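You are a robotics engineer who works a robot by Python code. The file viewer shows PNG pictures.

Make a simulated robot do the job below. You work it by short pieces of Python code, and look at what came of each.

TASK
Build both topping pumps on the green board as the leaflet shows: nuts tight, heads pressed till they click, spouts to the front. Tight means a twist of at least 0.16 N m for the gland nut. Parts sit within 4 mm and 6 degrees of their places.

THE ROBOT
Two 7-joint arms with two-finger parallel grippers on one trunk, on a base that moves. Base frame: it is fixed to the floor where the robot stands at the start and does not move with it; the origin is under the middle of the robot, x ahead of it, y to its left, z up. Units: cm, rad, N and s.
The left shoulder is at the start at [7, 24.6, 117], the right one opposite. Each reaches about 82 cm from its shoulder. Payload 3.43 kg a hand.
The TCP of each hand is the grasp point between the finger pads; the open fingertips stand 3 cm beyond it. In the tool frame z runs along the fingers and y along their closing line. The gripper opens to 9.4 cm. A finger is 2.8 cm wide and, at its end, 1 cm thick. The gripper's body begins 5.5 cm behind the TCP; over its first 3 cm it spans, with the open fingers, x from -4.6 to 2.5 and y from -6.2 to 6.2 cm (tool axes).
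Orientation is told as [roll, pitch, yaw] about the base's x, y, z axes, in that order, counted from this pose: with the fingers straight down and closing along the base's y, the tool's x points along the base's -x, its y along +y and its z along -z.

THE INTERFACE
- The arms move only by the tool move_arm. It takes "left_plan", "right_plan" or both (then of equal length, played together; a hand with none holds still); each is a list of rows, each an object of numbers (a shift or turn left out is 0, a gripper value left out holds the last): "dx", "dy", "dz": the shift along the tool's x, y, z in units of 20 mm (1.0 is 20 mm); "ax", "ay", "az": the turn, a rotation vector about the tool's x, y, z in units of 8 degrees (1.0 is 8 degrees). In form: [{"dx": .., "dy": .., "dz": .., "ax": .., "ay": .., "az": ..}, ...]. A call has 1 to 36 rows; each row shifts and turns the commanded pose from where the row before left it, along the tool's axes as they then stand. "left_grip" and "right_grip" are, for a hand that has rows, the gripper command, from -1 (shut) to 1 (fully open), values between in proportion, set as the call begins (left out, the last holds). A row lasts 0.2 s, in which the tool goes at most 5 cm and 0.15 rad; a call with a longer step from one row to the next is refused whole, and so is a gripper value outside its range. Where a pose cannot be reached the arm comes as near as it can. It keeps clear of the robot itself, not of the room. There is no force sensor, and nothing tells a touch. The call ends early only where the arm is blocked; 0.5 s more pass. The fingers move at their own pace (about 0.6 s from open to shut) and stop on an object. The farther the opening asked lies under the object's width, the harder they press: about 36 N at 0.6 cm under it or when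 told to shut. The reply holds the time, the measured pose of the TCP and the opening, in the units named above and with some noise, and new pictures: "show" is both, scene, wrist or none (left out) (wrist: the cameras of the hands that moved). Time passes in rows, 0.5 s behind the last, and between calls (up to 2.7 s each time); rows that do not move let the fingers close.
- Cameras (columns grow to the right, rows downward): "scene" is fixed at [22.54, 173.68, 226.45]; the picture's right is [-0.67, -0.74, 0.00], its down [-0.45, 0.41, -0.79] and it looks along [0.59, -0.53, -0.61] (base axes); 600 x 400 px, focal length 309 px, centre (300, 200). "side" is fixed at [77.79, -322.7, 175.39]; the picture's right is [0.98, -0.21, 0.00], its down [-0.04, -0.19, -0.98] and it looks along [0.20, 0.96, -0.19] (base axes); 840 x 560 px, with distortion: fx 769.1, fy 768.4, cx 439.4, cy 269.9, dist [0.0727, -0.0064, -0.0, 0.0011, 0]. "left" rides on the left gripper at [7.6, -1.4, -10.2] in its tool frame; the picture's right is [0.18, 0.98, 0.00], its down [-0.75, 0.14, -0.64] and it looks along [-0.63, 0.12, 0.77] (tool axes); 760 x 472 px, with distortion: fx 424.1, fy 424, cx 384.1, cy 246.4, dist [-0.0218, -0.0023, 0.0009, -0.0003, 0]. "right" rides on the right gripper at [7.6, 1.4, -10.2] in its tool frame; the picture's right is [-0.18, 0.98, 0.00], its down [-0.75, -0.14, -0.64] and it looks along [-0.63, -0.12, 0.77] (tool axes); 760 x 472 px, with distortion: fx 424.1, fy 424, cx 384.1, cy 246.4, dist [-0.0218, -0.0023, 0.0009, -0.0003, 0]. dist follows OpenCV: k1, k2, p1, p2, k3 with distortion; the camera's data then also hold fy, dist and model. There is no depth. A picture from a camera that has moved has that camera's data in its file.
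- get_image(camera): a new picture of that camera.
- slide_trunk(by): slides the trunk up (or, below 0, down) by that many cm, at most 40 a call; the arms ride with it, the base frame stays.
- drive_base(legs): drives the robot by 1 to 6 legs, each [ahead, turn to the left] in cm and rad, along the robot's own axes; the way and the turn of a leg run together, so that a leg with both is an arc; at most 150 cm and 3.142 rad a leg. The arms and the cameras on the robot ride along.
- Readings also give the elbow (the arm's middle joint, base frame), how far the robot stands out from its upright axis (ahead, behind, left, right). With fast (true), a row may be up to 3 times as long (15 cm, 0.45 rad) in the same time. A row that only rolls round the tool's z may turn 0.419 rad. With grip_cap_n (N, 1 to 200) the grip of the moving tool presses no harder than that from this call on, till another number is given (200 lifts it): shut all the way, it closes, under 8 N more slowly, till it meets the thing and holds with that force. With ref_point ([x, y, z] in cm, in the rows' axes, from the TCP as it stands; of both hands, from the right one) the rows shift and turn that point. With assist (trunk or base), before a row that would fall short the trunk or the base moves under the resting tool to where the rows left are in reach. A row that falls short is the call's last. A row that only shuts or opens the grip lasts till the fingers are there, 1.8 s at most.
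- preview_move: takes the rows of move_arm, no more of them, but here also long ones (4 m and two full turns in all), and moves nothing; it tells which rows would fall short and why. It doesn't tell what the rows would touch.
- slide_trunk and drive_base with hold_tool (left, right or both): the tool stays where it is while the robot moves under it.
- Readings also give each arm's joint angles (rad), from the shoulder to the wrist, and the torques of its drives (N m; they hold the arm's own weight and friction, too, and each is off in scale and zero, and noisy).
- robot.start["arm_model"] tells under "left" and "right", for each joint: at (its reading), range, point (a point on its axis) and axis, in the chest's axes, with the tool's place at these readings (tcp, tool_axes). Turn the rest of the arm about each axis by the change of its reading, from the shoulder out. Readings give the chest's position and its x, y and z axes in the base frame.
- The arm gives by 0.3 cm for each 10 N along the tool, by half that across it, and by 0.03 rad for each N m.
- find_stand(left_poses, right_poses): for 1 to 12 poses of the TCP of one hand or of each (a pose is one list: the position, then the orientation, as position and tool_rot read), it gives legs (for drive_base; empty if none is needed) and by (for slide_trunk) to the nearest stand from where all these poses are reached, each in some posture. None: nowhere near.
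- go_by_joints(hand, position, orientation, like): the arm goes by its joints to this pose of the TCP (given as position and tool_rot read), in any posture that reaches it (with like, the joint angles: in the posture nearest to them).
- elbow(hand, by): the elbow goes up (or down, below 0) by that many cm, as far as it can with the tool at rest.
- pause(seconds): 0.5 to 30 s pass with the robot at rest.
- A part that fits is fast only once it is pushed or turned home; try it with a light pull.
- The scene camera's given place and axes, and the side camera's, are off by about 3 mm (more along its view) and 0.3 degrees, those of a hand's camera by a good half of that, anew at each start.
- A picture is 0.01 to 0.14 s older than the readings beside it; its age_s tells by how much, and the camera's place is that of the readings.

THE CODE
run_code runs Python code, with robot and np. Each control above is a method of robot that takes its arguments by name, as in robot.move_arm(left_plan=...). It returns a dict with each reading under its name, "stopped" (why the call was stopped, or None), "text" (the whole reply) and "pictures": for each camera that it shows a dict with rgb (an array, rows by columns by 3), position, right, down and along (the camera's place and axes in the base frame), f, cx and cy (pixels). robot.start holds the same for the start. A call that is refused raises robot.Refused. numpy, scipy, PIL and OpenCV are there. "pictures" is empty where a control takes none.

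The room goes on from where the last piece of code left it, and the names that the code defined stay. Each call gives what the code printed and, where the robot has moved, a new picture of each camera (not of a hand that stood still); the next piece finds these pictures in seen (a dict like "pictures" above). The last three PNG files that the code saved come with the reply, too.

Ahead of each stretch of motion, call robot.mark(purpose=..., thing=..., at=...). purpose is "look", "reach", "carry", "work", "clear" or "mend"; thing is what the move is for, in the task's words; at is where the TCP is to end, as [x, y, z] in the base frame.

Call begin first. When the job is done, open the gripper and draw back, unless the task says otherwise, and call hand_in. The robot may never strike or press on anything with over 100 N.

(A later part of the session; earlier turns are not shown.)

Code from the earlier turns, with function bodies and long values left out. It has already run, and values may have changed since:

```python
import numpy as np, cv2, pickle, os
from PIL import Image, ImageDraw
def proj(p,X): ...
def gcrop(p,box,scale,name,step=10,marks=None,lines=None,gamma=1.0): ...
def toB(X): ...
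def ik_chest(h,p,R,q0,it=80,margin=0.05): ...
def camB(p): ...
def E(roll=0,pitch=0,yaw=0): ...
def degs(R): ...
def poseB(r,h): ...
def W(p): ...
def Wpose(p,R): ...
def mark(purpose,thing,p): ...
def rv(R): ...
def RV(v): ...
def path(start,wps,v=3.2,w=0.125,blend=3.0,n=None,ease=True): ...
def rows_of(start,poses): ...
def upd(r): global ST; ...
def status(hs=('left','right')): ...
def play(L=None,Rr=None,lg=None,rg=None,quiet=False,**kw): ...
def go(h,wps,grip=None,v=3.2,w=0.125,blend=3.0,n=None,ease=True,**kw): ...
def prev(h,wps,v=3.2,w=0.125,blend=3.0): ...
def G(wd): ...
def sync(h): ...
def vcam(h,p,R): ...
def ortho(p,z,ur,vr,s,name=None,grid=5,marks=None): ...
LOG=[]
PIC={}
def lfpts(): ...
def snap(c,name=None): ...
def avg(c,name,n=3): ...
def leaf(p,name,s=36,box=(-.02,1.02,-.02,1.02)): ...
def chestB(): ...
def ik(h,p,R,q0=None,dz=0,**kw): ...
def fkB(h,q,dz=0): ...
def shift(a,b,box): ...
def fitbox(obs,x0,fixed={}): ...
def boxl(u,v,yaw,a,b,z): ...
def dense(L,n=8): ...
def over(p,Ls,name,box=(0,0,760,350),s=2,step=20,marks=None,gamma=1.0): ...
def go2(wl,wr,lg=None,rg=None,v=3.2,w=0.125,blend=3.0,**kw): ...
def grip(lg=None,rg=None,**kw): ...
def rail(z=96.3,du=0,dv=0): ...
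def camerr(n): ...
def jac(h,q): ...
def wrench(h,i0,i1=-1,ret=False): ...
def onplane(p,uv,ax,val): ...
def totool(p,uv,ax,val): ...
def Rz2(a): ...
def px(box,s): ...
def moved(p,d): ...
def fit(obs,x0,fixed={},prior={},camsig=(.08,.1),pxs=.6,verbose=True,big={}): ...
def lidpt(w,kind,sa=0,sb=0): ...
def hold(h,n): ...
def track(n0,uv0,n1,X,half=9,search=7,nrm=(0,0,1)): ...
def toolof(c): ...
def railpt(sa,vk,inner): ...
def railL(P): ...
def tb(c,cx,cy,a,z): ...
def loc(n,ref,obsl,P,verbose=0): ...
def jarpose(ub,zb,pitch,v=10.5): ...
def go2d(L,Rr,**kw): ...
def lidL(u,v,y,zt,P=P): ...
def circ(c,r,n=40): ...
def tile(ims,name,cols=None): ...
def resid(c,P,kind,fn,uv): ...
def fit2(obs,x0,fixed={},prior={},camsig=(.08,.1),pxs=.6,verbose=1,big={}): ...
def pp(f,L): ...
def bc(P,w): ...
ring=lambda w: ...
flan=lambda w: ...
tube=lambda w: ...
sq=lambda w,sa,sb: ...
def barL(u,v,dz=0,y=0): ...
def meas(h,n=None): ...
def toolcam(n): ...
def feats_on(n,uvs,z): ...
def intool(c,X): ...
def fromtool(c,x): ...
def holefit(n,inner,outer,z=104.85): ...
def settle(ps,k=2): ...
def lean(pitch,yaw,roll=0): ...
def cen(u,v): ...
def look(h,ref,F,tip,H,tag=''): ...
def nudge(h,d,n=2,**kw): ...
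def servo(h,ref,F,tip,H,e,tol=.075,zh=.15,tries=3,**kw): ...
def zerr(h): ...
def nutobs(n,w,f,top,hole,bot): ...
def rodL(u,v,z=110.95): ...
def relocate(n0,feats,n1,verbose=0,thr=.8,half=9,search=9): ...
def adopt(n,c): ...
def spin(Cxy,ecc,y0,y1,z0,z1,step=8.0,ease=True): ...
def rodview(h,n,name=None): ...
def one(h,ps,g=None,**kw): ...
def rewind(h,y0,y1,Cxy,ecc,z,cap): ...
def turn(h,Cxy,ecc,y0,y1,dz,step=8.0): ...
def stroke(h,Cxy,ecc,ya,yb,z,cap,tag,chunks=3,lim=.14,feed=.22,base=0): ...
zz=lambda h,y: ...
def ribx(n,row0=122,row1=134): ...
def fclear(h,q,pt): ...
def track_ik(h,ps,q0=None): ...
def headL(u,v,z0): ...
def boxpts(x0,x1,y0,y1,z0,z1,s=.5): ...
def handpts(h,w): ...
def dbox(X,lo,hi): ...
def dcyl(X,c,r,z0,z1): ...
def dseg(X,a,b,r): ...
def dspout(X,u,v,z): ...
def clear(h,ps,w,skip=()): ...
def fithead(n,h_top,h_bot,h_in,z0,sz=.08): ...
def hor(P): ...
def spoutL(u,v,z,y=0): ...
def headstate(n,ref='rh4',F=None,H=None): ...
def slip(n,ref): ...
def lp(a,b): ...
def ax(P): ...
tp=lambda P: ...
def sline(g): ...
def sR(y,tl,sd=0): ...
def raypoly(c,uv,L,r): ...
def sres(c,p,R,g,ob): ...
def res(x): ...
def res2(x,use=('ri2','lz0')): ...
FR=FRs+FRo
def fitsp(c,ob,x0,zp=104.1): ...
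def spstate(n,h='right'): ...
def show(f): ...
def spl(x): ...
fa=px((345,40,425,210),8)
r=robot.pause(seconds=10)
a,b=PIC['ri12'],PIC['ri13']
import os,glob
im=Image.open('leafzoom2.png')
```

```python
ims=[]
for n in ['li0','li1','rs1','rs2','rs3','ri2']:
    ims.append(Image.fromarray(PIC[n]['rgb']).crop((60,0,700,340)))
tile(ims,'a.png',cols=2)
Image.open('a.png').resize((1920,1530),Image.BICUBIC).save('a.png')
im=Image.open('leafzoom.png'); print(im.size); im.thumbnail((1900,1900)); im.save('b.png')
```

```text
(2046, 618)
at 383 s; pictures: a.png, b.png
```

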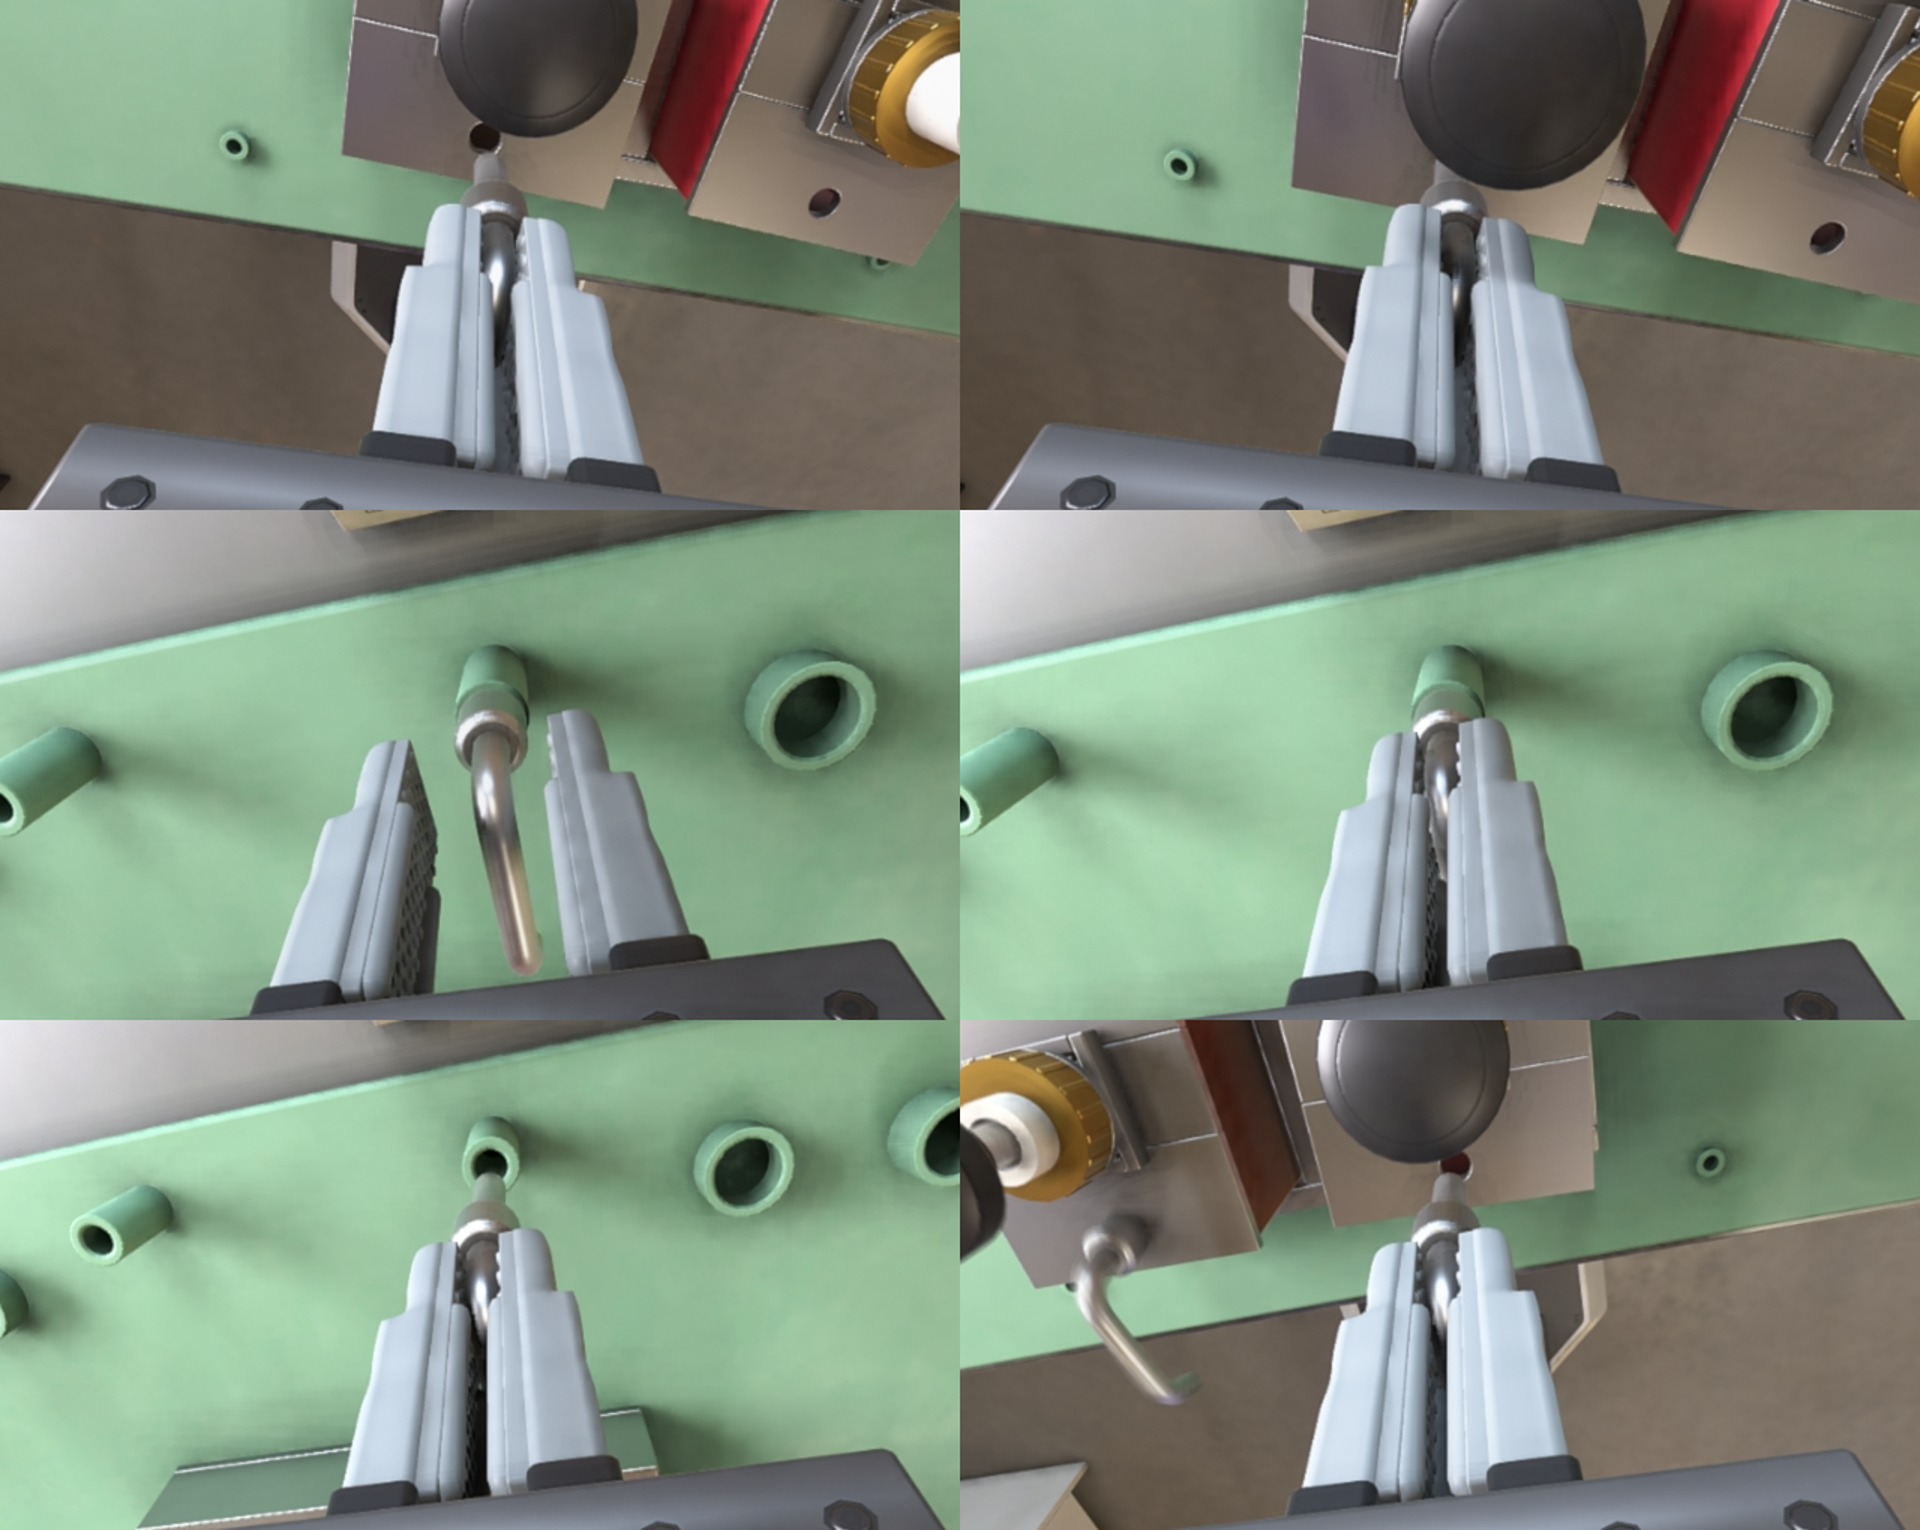

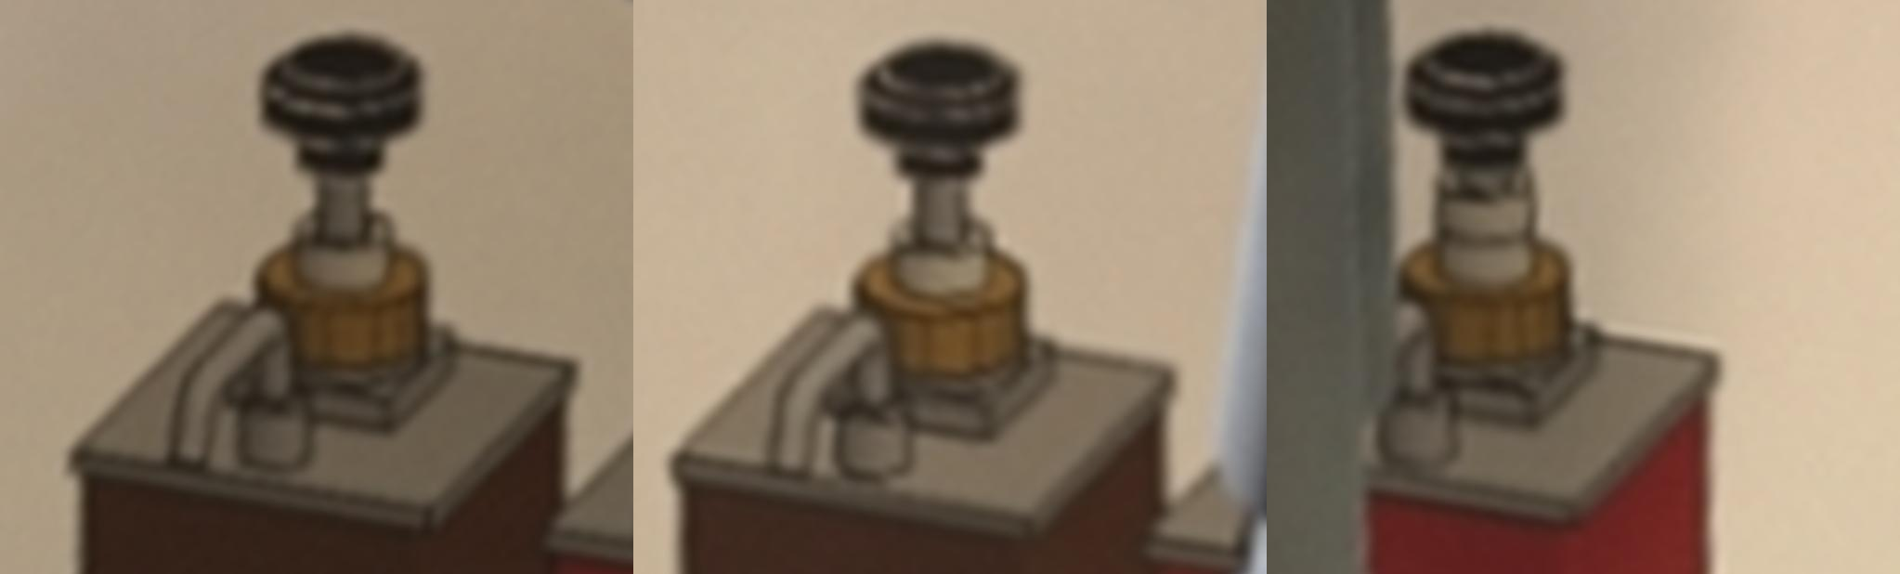

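```python
def cr(n,box,s=6):
    return Image.fromarray(PIC[n]['rgb']).crop(box).rotate(180).resize(((box[2]-box[0])*s,(box[3]-box[1])*s),Image.LANCZOS)
tile([cr('lf1',(480,5,580,105)),cr('lf1',(335,118,435,218)),cr('lf2',(85,0,195,100)),cr('lf1',(195,60,315,160),5),cr('lf1',(355,25,455,125)),cr('lf1',(415,105,515,205))],'a.png',cols=3)
c=relocate('ri2',FR,'ri13',verbose=1,thr=.7)
gcrop(c,(345,40,425,210),8,'b.png',10)
tile([Image.fromarray(PIC[n]['rgb']).crop((0,0,500,240)).resize((1900,912),Image.BICUBIC) for n in ['ri12','ri13']],'c.png',cols=1)
```

```text
tracked 6 of 9 [1.2 0.1 0.2 0.4 0.5 0.1]
at 383 s; pictures: a.png, b.png, c.png
```

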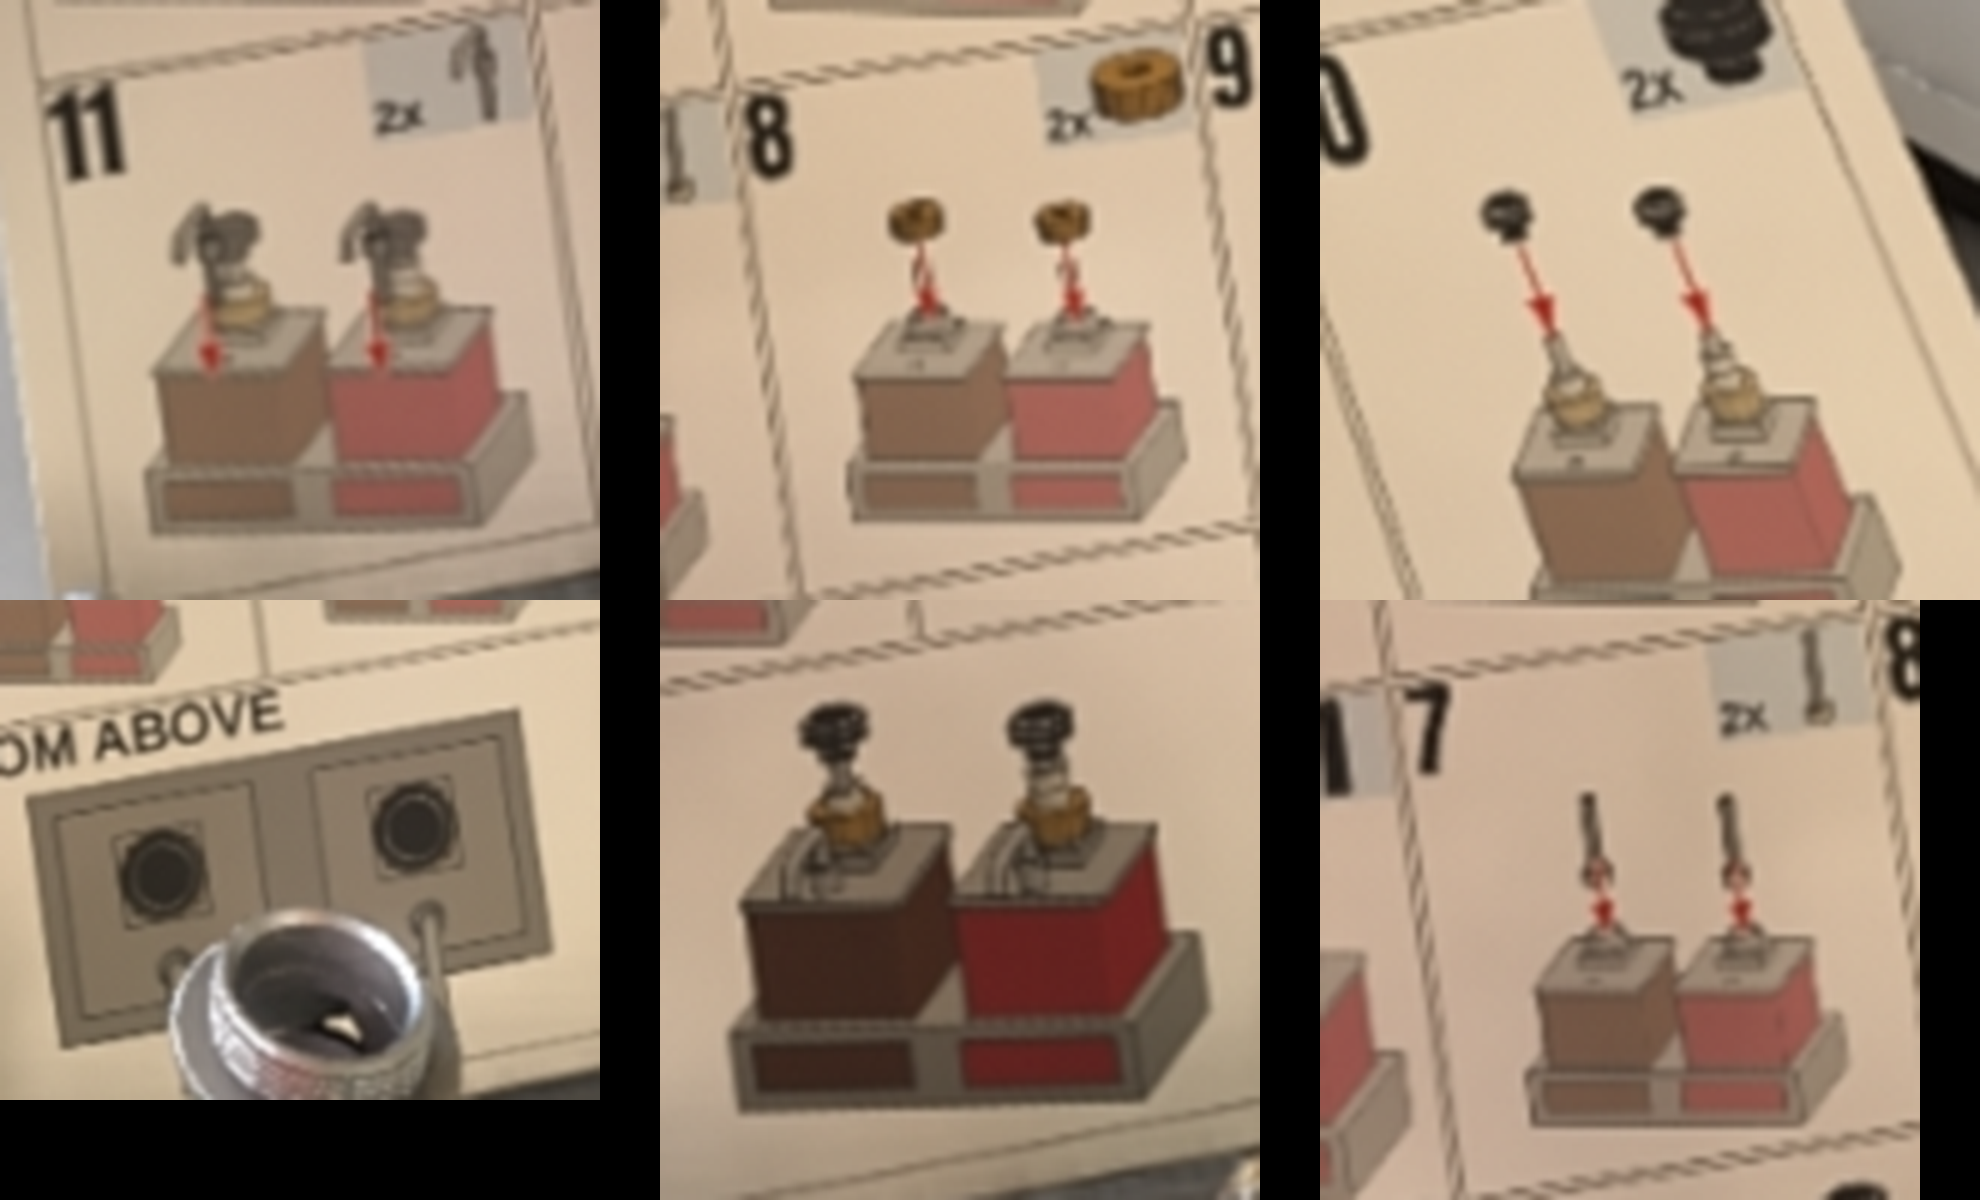

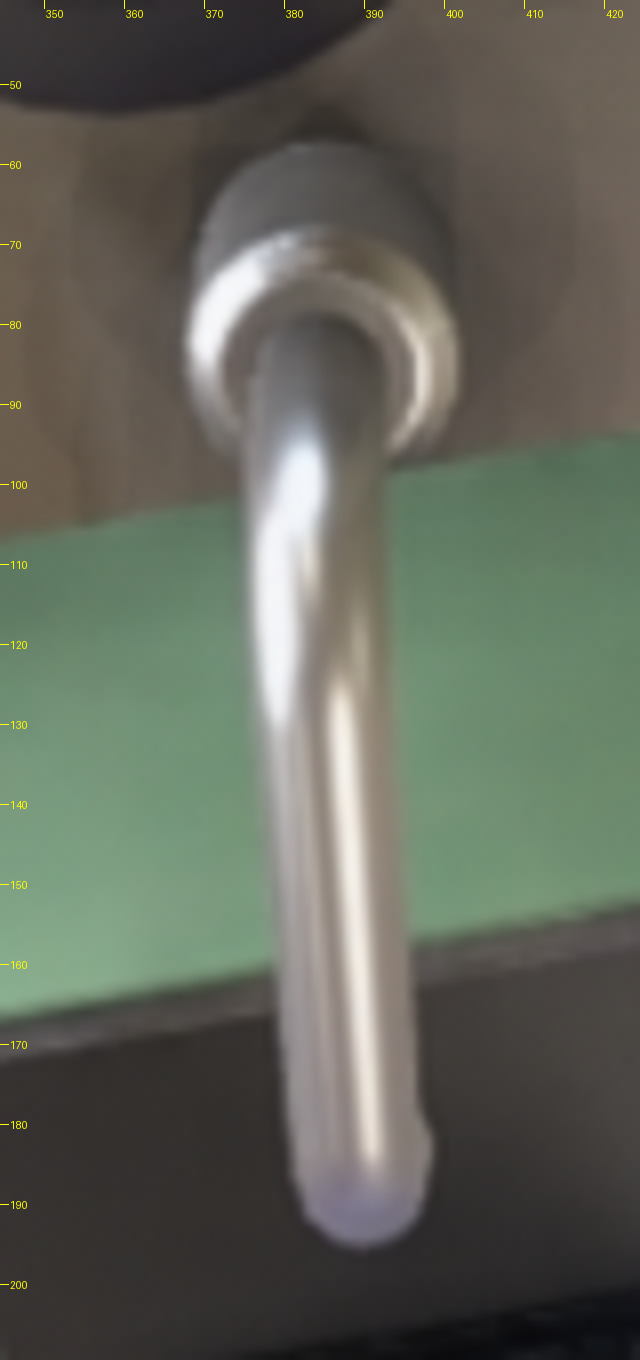

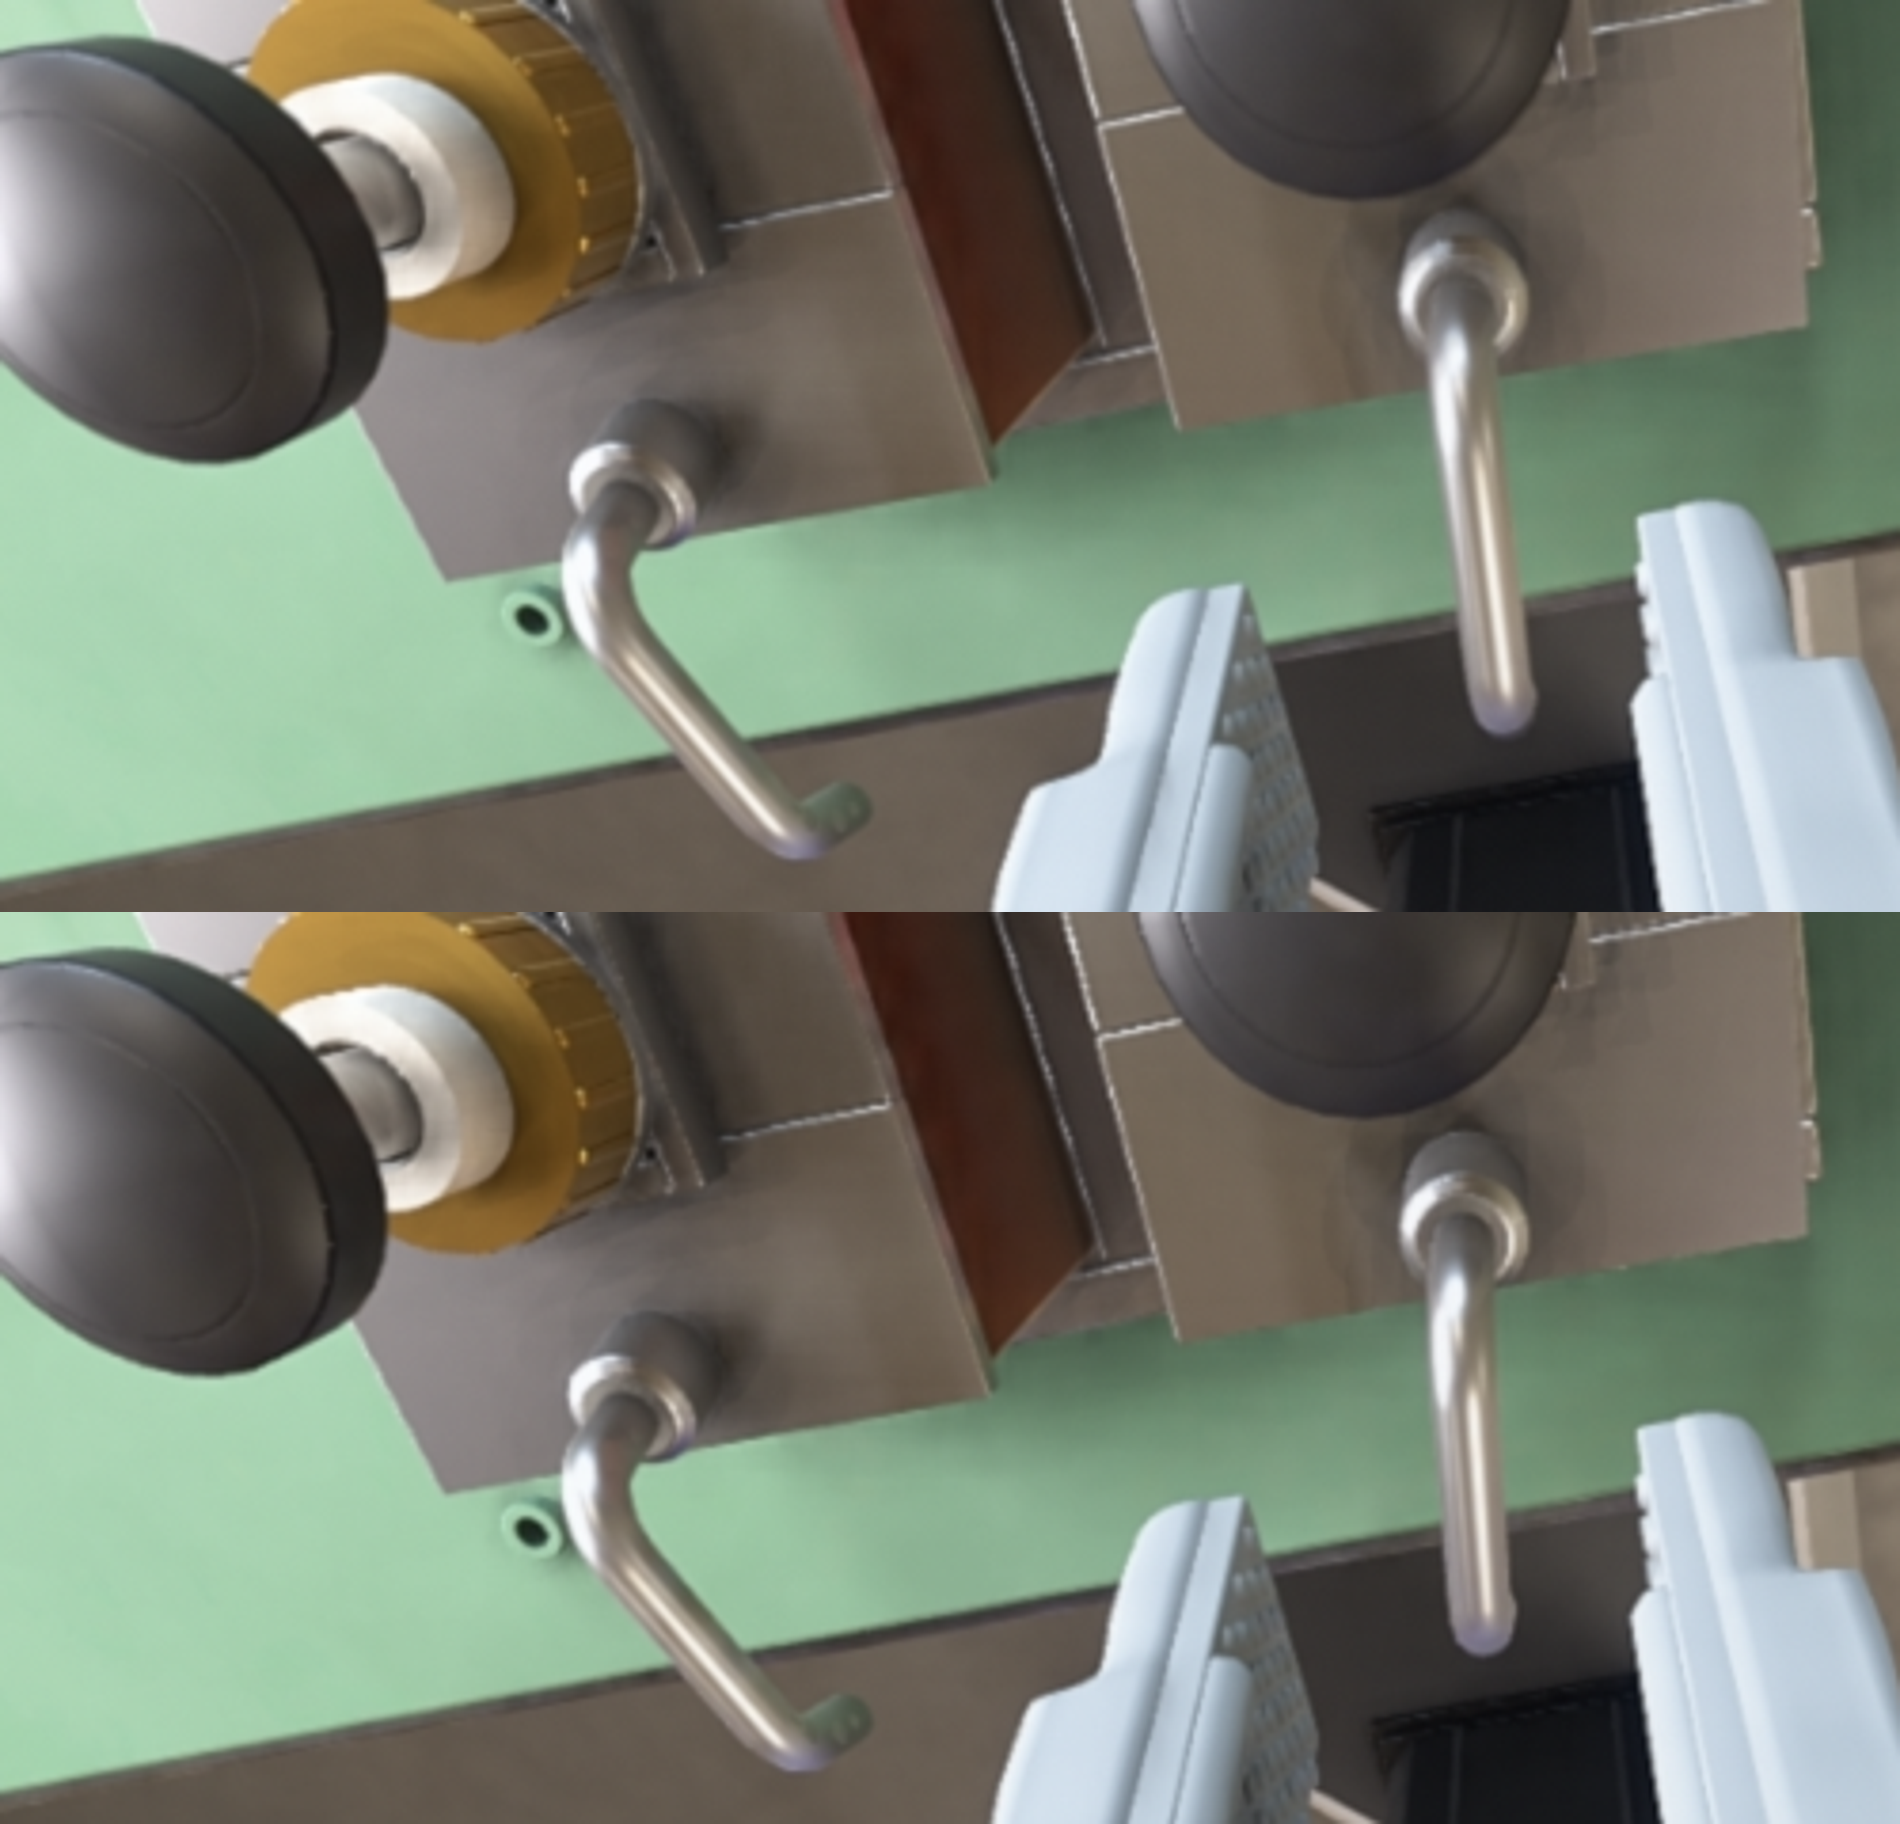

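```python
obR=dict(tube=pp(fa,[(243,450),(250,560),(260,700),(270,850),(280,1000),(290,1150),(305,1215),(388,480),(395,600),(403,750),(411,920),(417,1090),(362,1247),(410,1222)]),
         top=pp(fa,[(186,340),(200,280),(250,238),(320,226),(400,248),(445,300),(459,360),(440,430),(205,430)]),
         bot=pp(fa,[(205,225),(245,165),(320,141),(390,165),(432,225)]))
xR=fitsp(c,obR,[10.54,-6.48,103.95,-5,8,0],zp=104.0)
S=[]
for i in range(8):
    r=robot.get_image(camera='right'); S.append(r['pictures']['right']); print([ (k,r[k]) for k in r if 'time' in k.lower()], r['pictures']['right'].get('age_s'))
for s in S:
    print([ (nm,np.round(shift(PIC['ri13'],s,bx),2)) for nm,bx in dict(Rtip=(374,165,408,200),Rsl=(362,52,406,100),Ltip=(190,195,235,232),Lsl=(145,100,192,148),headR=(320,30,390,56)).items()])
```

```text
u v z yaw tilt side [ 10.467  -6.44  103.989  -8.575   9.322   0.801] [0.029 0.02  0.082 0.299 0.982 0.461] 1.6406528480893832
[] 0.049
[] 0.049
[] 0.049
[] 0.049
[] 0.049
[] 0.049
[] 0.049
[] 0.049
[('Rtip', array([0.  , 0.01], dtype=float32)), ('Rsl', array([-0.01,  0.  ], dtype=float32)), ('Ltip', array([0.01, 0.03], dtype=float32)), ('Lsl', array([-0.01,  0.  ], dtype=float32)), ('headR', array([-0.02,  0.02], dtype=float32))]
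[('Rtip', array([-0.01, -0.01], dtype=float32)), ('Rsl', array([0.  , 0.01], dtype=float32)), ('Ltip', array([-0.,  0.], dtype=float32)), ('Lsl', array([ 0.01, -0.01], dtype=float32)), ('headR', array([-0.01,  0.  ], dtype=float32))]
[('Rtip', array([-0.01, -0.01], dtype=float32)), ('Rsl', array([ 0.  , -0.02], dtype=float32)), ('Ltip', array([0.03, 0.02], dtype=float32)), ('Lsl', array([ 0.01, -0.01], dtype=float32)), ('headR', array([ 0.02, -0.02], dtype=float32))]
[('Rtip', array([-0.,  0.], dtype=float32)), ('Rsl', array([0., 0.], dtype=float32)), ('Ltip', array([-0.02, -0.03], dtype=float32)), ('Lsl', array([-0.01,  0.  ], dtype=float32)), ('headR', array([-0., -0.], dtype=float32))]
[('Rtip', array([-0.01, -0.01], dtype=float32)), ('Rsl', array([-0., -0.], dtype=float32)), ('Ltip', array([-0.  , -0.01], dtype=float32)), ('Lsl', array([-0.  , -0.01], dtype=float32)), ('headR', array([-0.01, -0.  ], dtype=float32))]
[('Rtip', array([-0.,  0.], dtype=float32)), ('Rsl', array([-0.  ,  0.01], dtype=float32)), ('Ltip', array([-0.  , -0.01], dtype=float32)), ('Lsl', array([ 0.  , -0.01], dtype=float32)), ('headR', array([-0.01,  0.01], dtype=float32))]
[('Rtip', array([0.  , 0.01], dtype=float32)), ('Rsl', array([-0.  ,  0.01], dtype=float32)), ('Ltip', array([-0.01, -0.01], dtype=float32)), ('Lsl', array([ 0.01, -0.01], dtype=float32)), ('headR', array([-0.01,  0.  ], dtype=float32))]
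[('Rtip', array([-0.,  0.], dtype=float32)), ('Rsl', array([-0.01, -0.  ], dtype=float32)), ('Ltip', array([0.03, 0.01], dtype=float32)), ('Lsl', array([ 0., -0.], dtype=float32)), ('headR', array([-0.02,  0.01], dtype=float32))]
at 383 s; pictures: none, as the robot has not moved
```

```python
S=[]
for i in range(8):
    r=robot.pause(seconds=0.5); upd(r)
    s=snap('right',f'w{i}'); S.append(PIC[f'w{i}'])
    print([ (nm,np.round(shift(PIC['ri13'],S[-1],bx),2).tolist()) for nm,bx in dict(Rtip=(370,165,412,204),Rsl=(362,52,406,100),Ltip=(190,195,235,232),Lsl=(145,100,192,148),headR=(320,30,390,56)).items()])
tile([Image.fromarray(s['rgb']).crop((130,30,430,240)).resize((480,336),Image.BICUBIC) for s in S],'a.png',cols=4)
```

```text
[('Rtip', [0.009999999776482582, 0.14000000059604645]), ('Rsl', [-0.009999999776482582, 0.029999999329447746]), ('Ltip', [0.0, -0.009999999776482582]), ('Lsl', [0.019999999552965164, 0.019999999552965164]), ('headR', [-0.05000000074505806, 0.03999999910593033])]
[('Rtip', [-0.0, 0.07000000029802322]), ('Rsl', [0.019999999552965164, -0.029999999329447746]), ('Ltip', [-0.019999999552965164, -0.10000000149011612]), ('Lsl', [0.029999999329447746, -0.0]), ('headR', [-0.009999999776482582, 0.009999999776482582])]
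[('Rtip', [0.009999999776482582, 0.029999999329447746]), ('Rsl', [0.0, 0.029999999329447746]), ('Ltip', [0.019999999552965164, 0.05000000074505806]), ('Lsl', [0.05000000074505806, 0.03999999910593033]), ('headR', [0.029999999329447746, 0.019999999552965164])]
[('Rtip', [0.019999999552965164, 0.029999999329447746]), ('Rsl', [0.019999999552965164, 0.0]), ('Ltip', [0.019999999552965164, 0.05999999865889549]), ('Lsl', [0.05000000074505806, -0.0]), ('headR', [0.009999999776482582, -0.009999999776482582])]
[('Rtip', [-0.029999999329447746, -0.05000000074505806]), ('Rsl', [0.009999999776482582, -0.029999999329447746]), ('Ltip', [0.009999999776482582, 0.029999999329447746]), ('Lsl', [0.03999999910593033, 0.009999999776482582]), ('headR', [-0.009999999776482582, 0.0])]
[('Rtip', [0.019999999552965164, 0.14000000059604645]), ('Rsl', [0.0, 0.03999999910593033]), ('Ltip', [-0.019999999552965164, 0.009999999776482582]), ('Lsl', [0.03999999910593033, 0.03999999910593033]), ('headR', [-0.0, 0.07000000029802322])]
[('Rtip', [-0.019999999552965164, 0.05999999865889549]), ('Rsl', [-0.009999999776482582, -0.029999999329447746]), ('Ltip', [-0.019999999552965164, -0.10000000149011612]), ('Lsl', [0.019999999552965164, 0.029999999329447746]), ('headR', [-0.05000000074505806, 0.019999999552965164])]
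[('Rtip', [0.029999999329447746, 0.12999999523162842]), ('Rsl', [-0.009999999776482582, -0.019999999552965164]), ('Ltip', [-0.09000000357627869, -0.10000000149011612]), ('Lsl', [0.029999999329447746, -0.0]), ('headR', [-0.029999999329447746, 0.05000000074505806])]
at 387 s; pictures: scene, side, a.png
```

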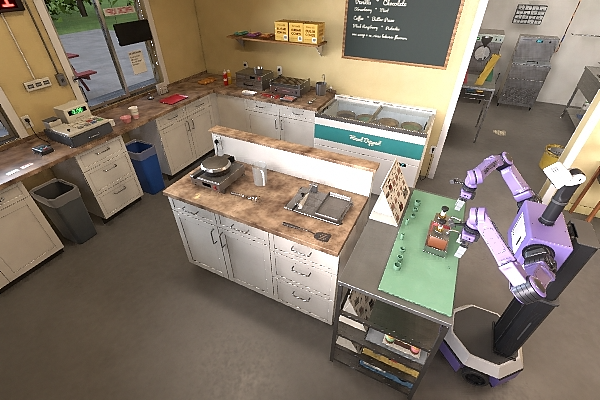

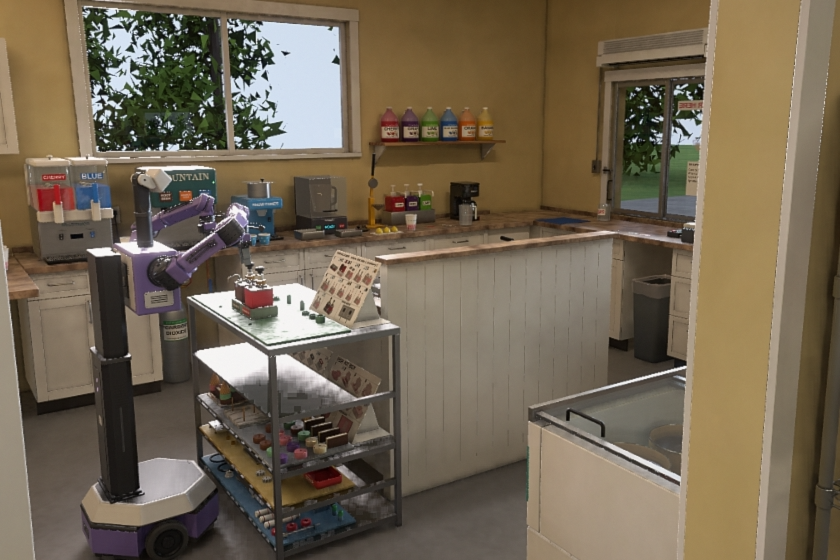

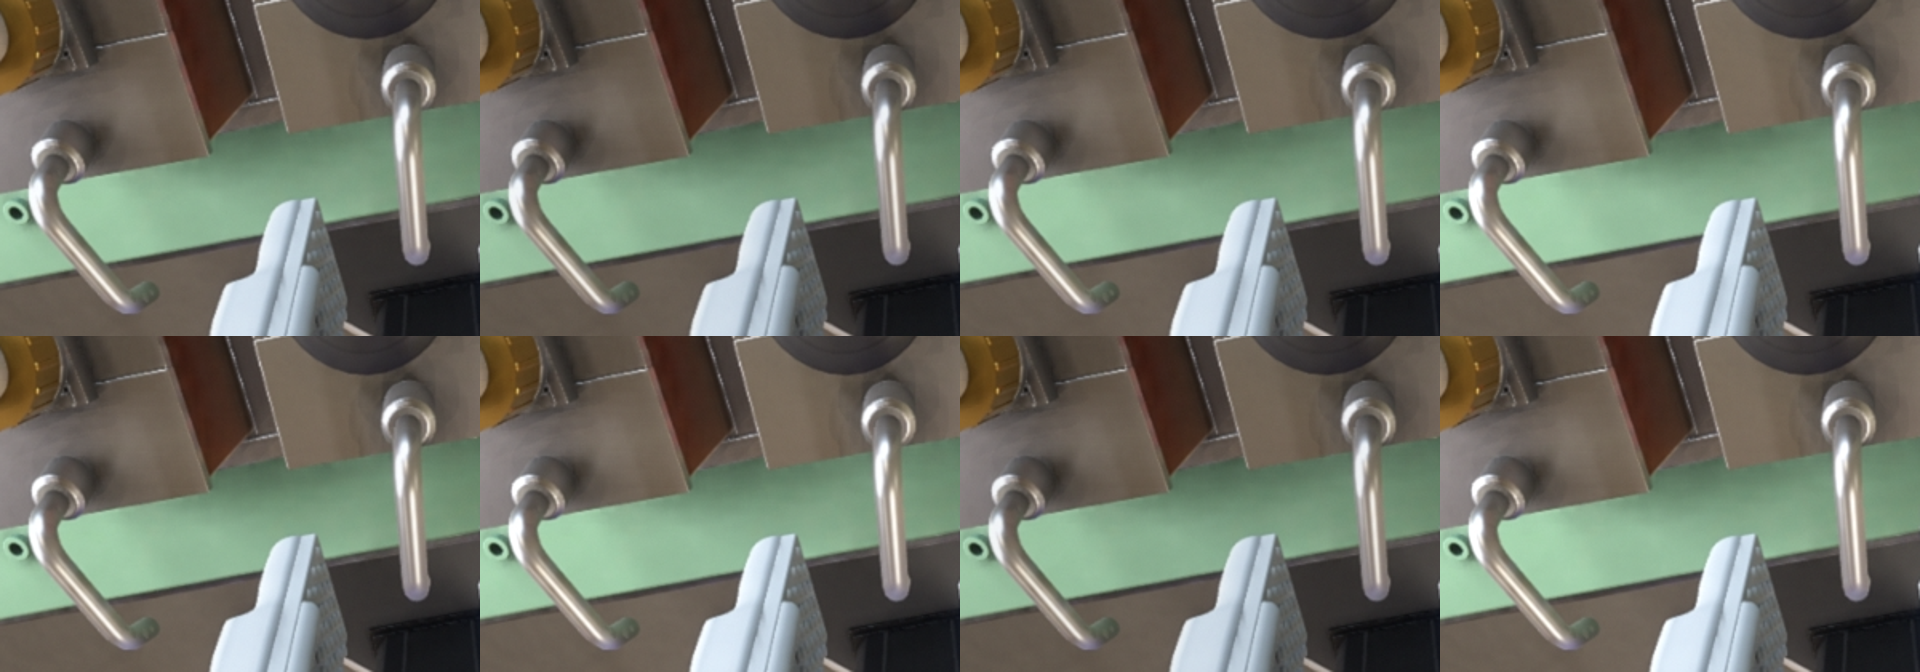

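```python
ims=[]
for n in ['ri2','ri3','ri4','ri5','ri6','ri7','ri8','ri9','ri10','ri11','ri12','ri13']:
    p=PIC[n]; q=proj(p,np.array([8.3,6.2,106.0]))
    x,y=int(q[0]),int(q[1]); im=Image.fromarray(p['rgb']).crop((x-95,y-95,x+95,y+95)).resize((475,475),Image.BICUBIC)
    from PIL import ImageDraw
    ImageDraw.Draw(im).text((5,5),n,fill='yellow'); ims.append(im); print(n,p['cmd'][0],p['width'])
tile(ims,'a.png',cols=4)
Image.fromarray(PIC['lz0']['rgb']).resize((1520,944),Image.BICUBIC).save('b.png')
print([k for k in LOG[-1].keys()])
```

```text
ri2 [  9.929  -6.284 115.896] 0.78
ri3 [  9.667  -6.387 112.99 ] 0.78
ri4 [  9.779  -6.384 112.025] 0.78
ri5 [  9.779  -6.324 108.752] 0.78
ri6 [  9.779  -6.324 107.302] 0.83
ri7 [  9.779  -6.324 109.75 ] 0.79
ri8 [  9.894  -6.334 108.936] 0.79
ri9 [ 10.024  -6.334 108.906] 0.79
ri10 [  9.894  -6.334 108.906] 0.79
ri11 [  9.894  -6.334 108.906] 3.42
ri12 [  8.894  -6.334 117.906] 3.42
ri13 [  8.894  -6.334 117.906] 3.42
['stopped', 'time_s', 'left_position', 'left_tool_rot', 'left_gripper_width', 'left_joint angles', 'left_joint torques', 'left_elbow', 'right_position', 'right_tool_rot', 'right_gripper_width', 'right_joint angles', 'right_joint torques', 'right_elbow', 'trunk travel left (down, up)', 'robot x, y, heading', 'stands out', 'chest position', 'chest axes']
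at 387 s; pictures: a.png, b.png
```

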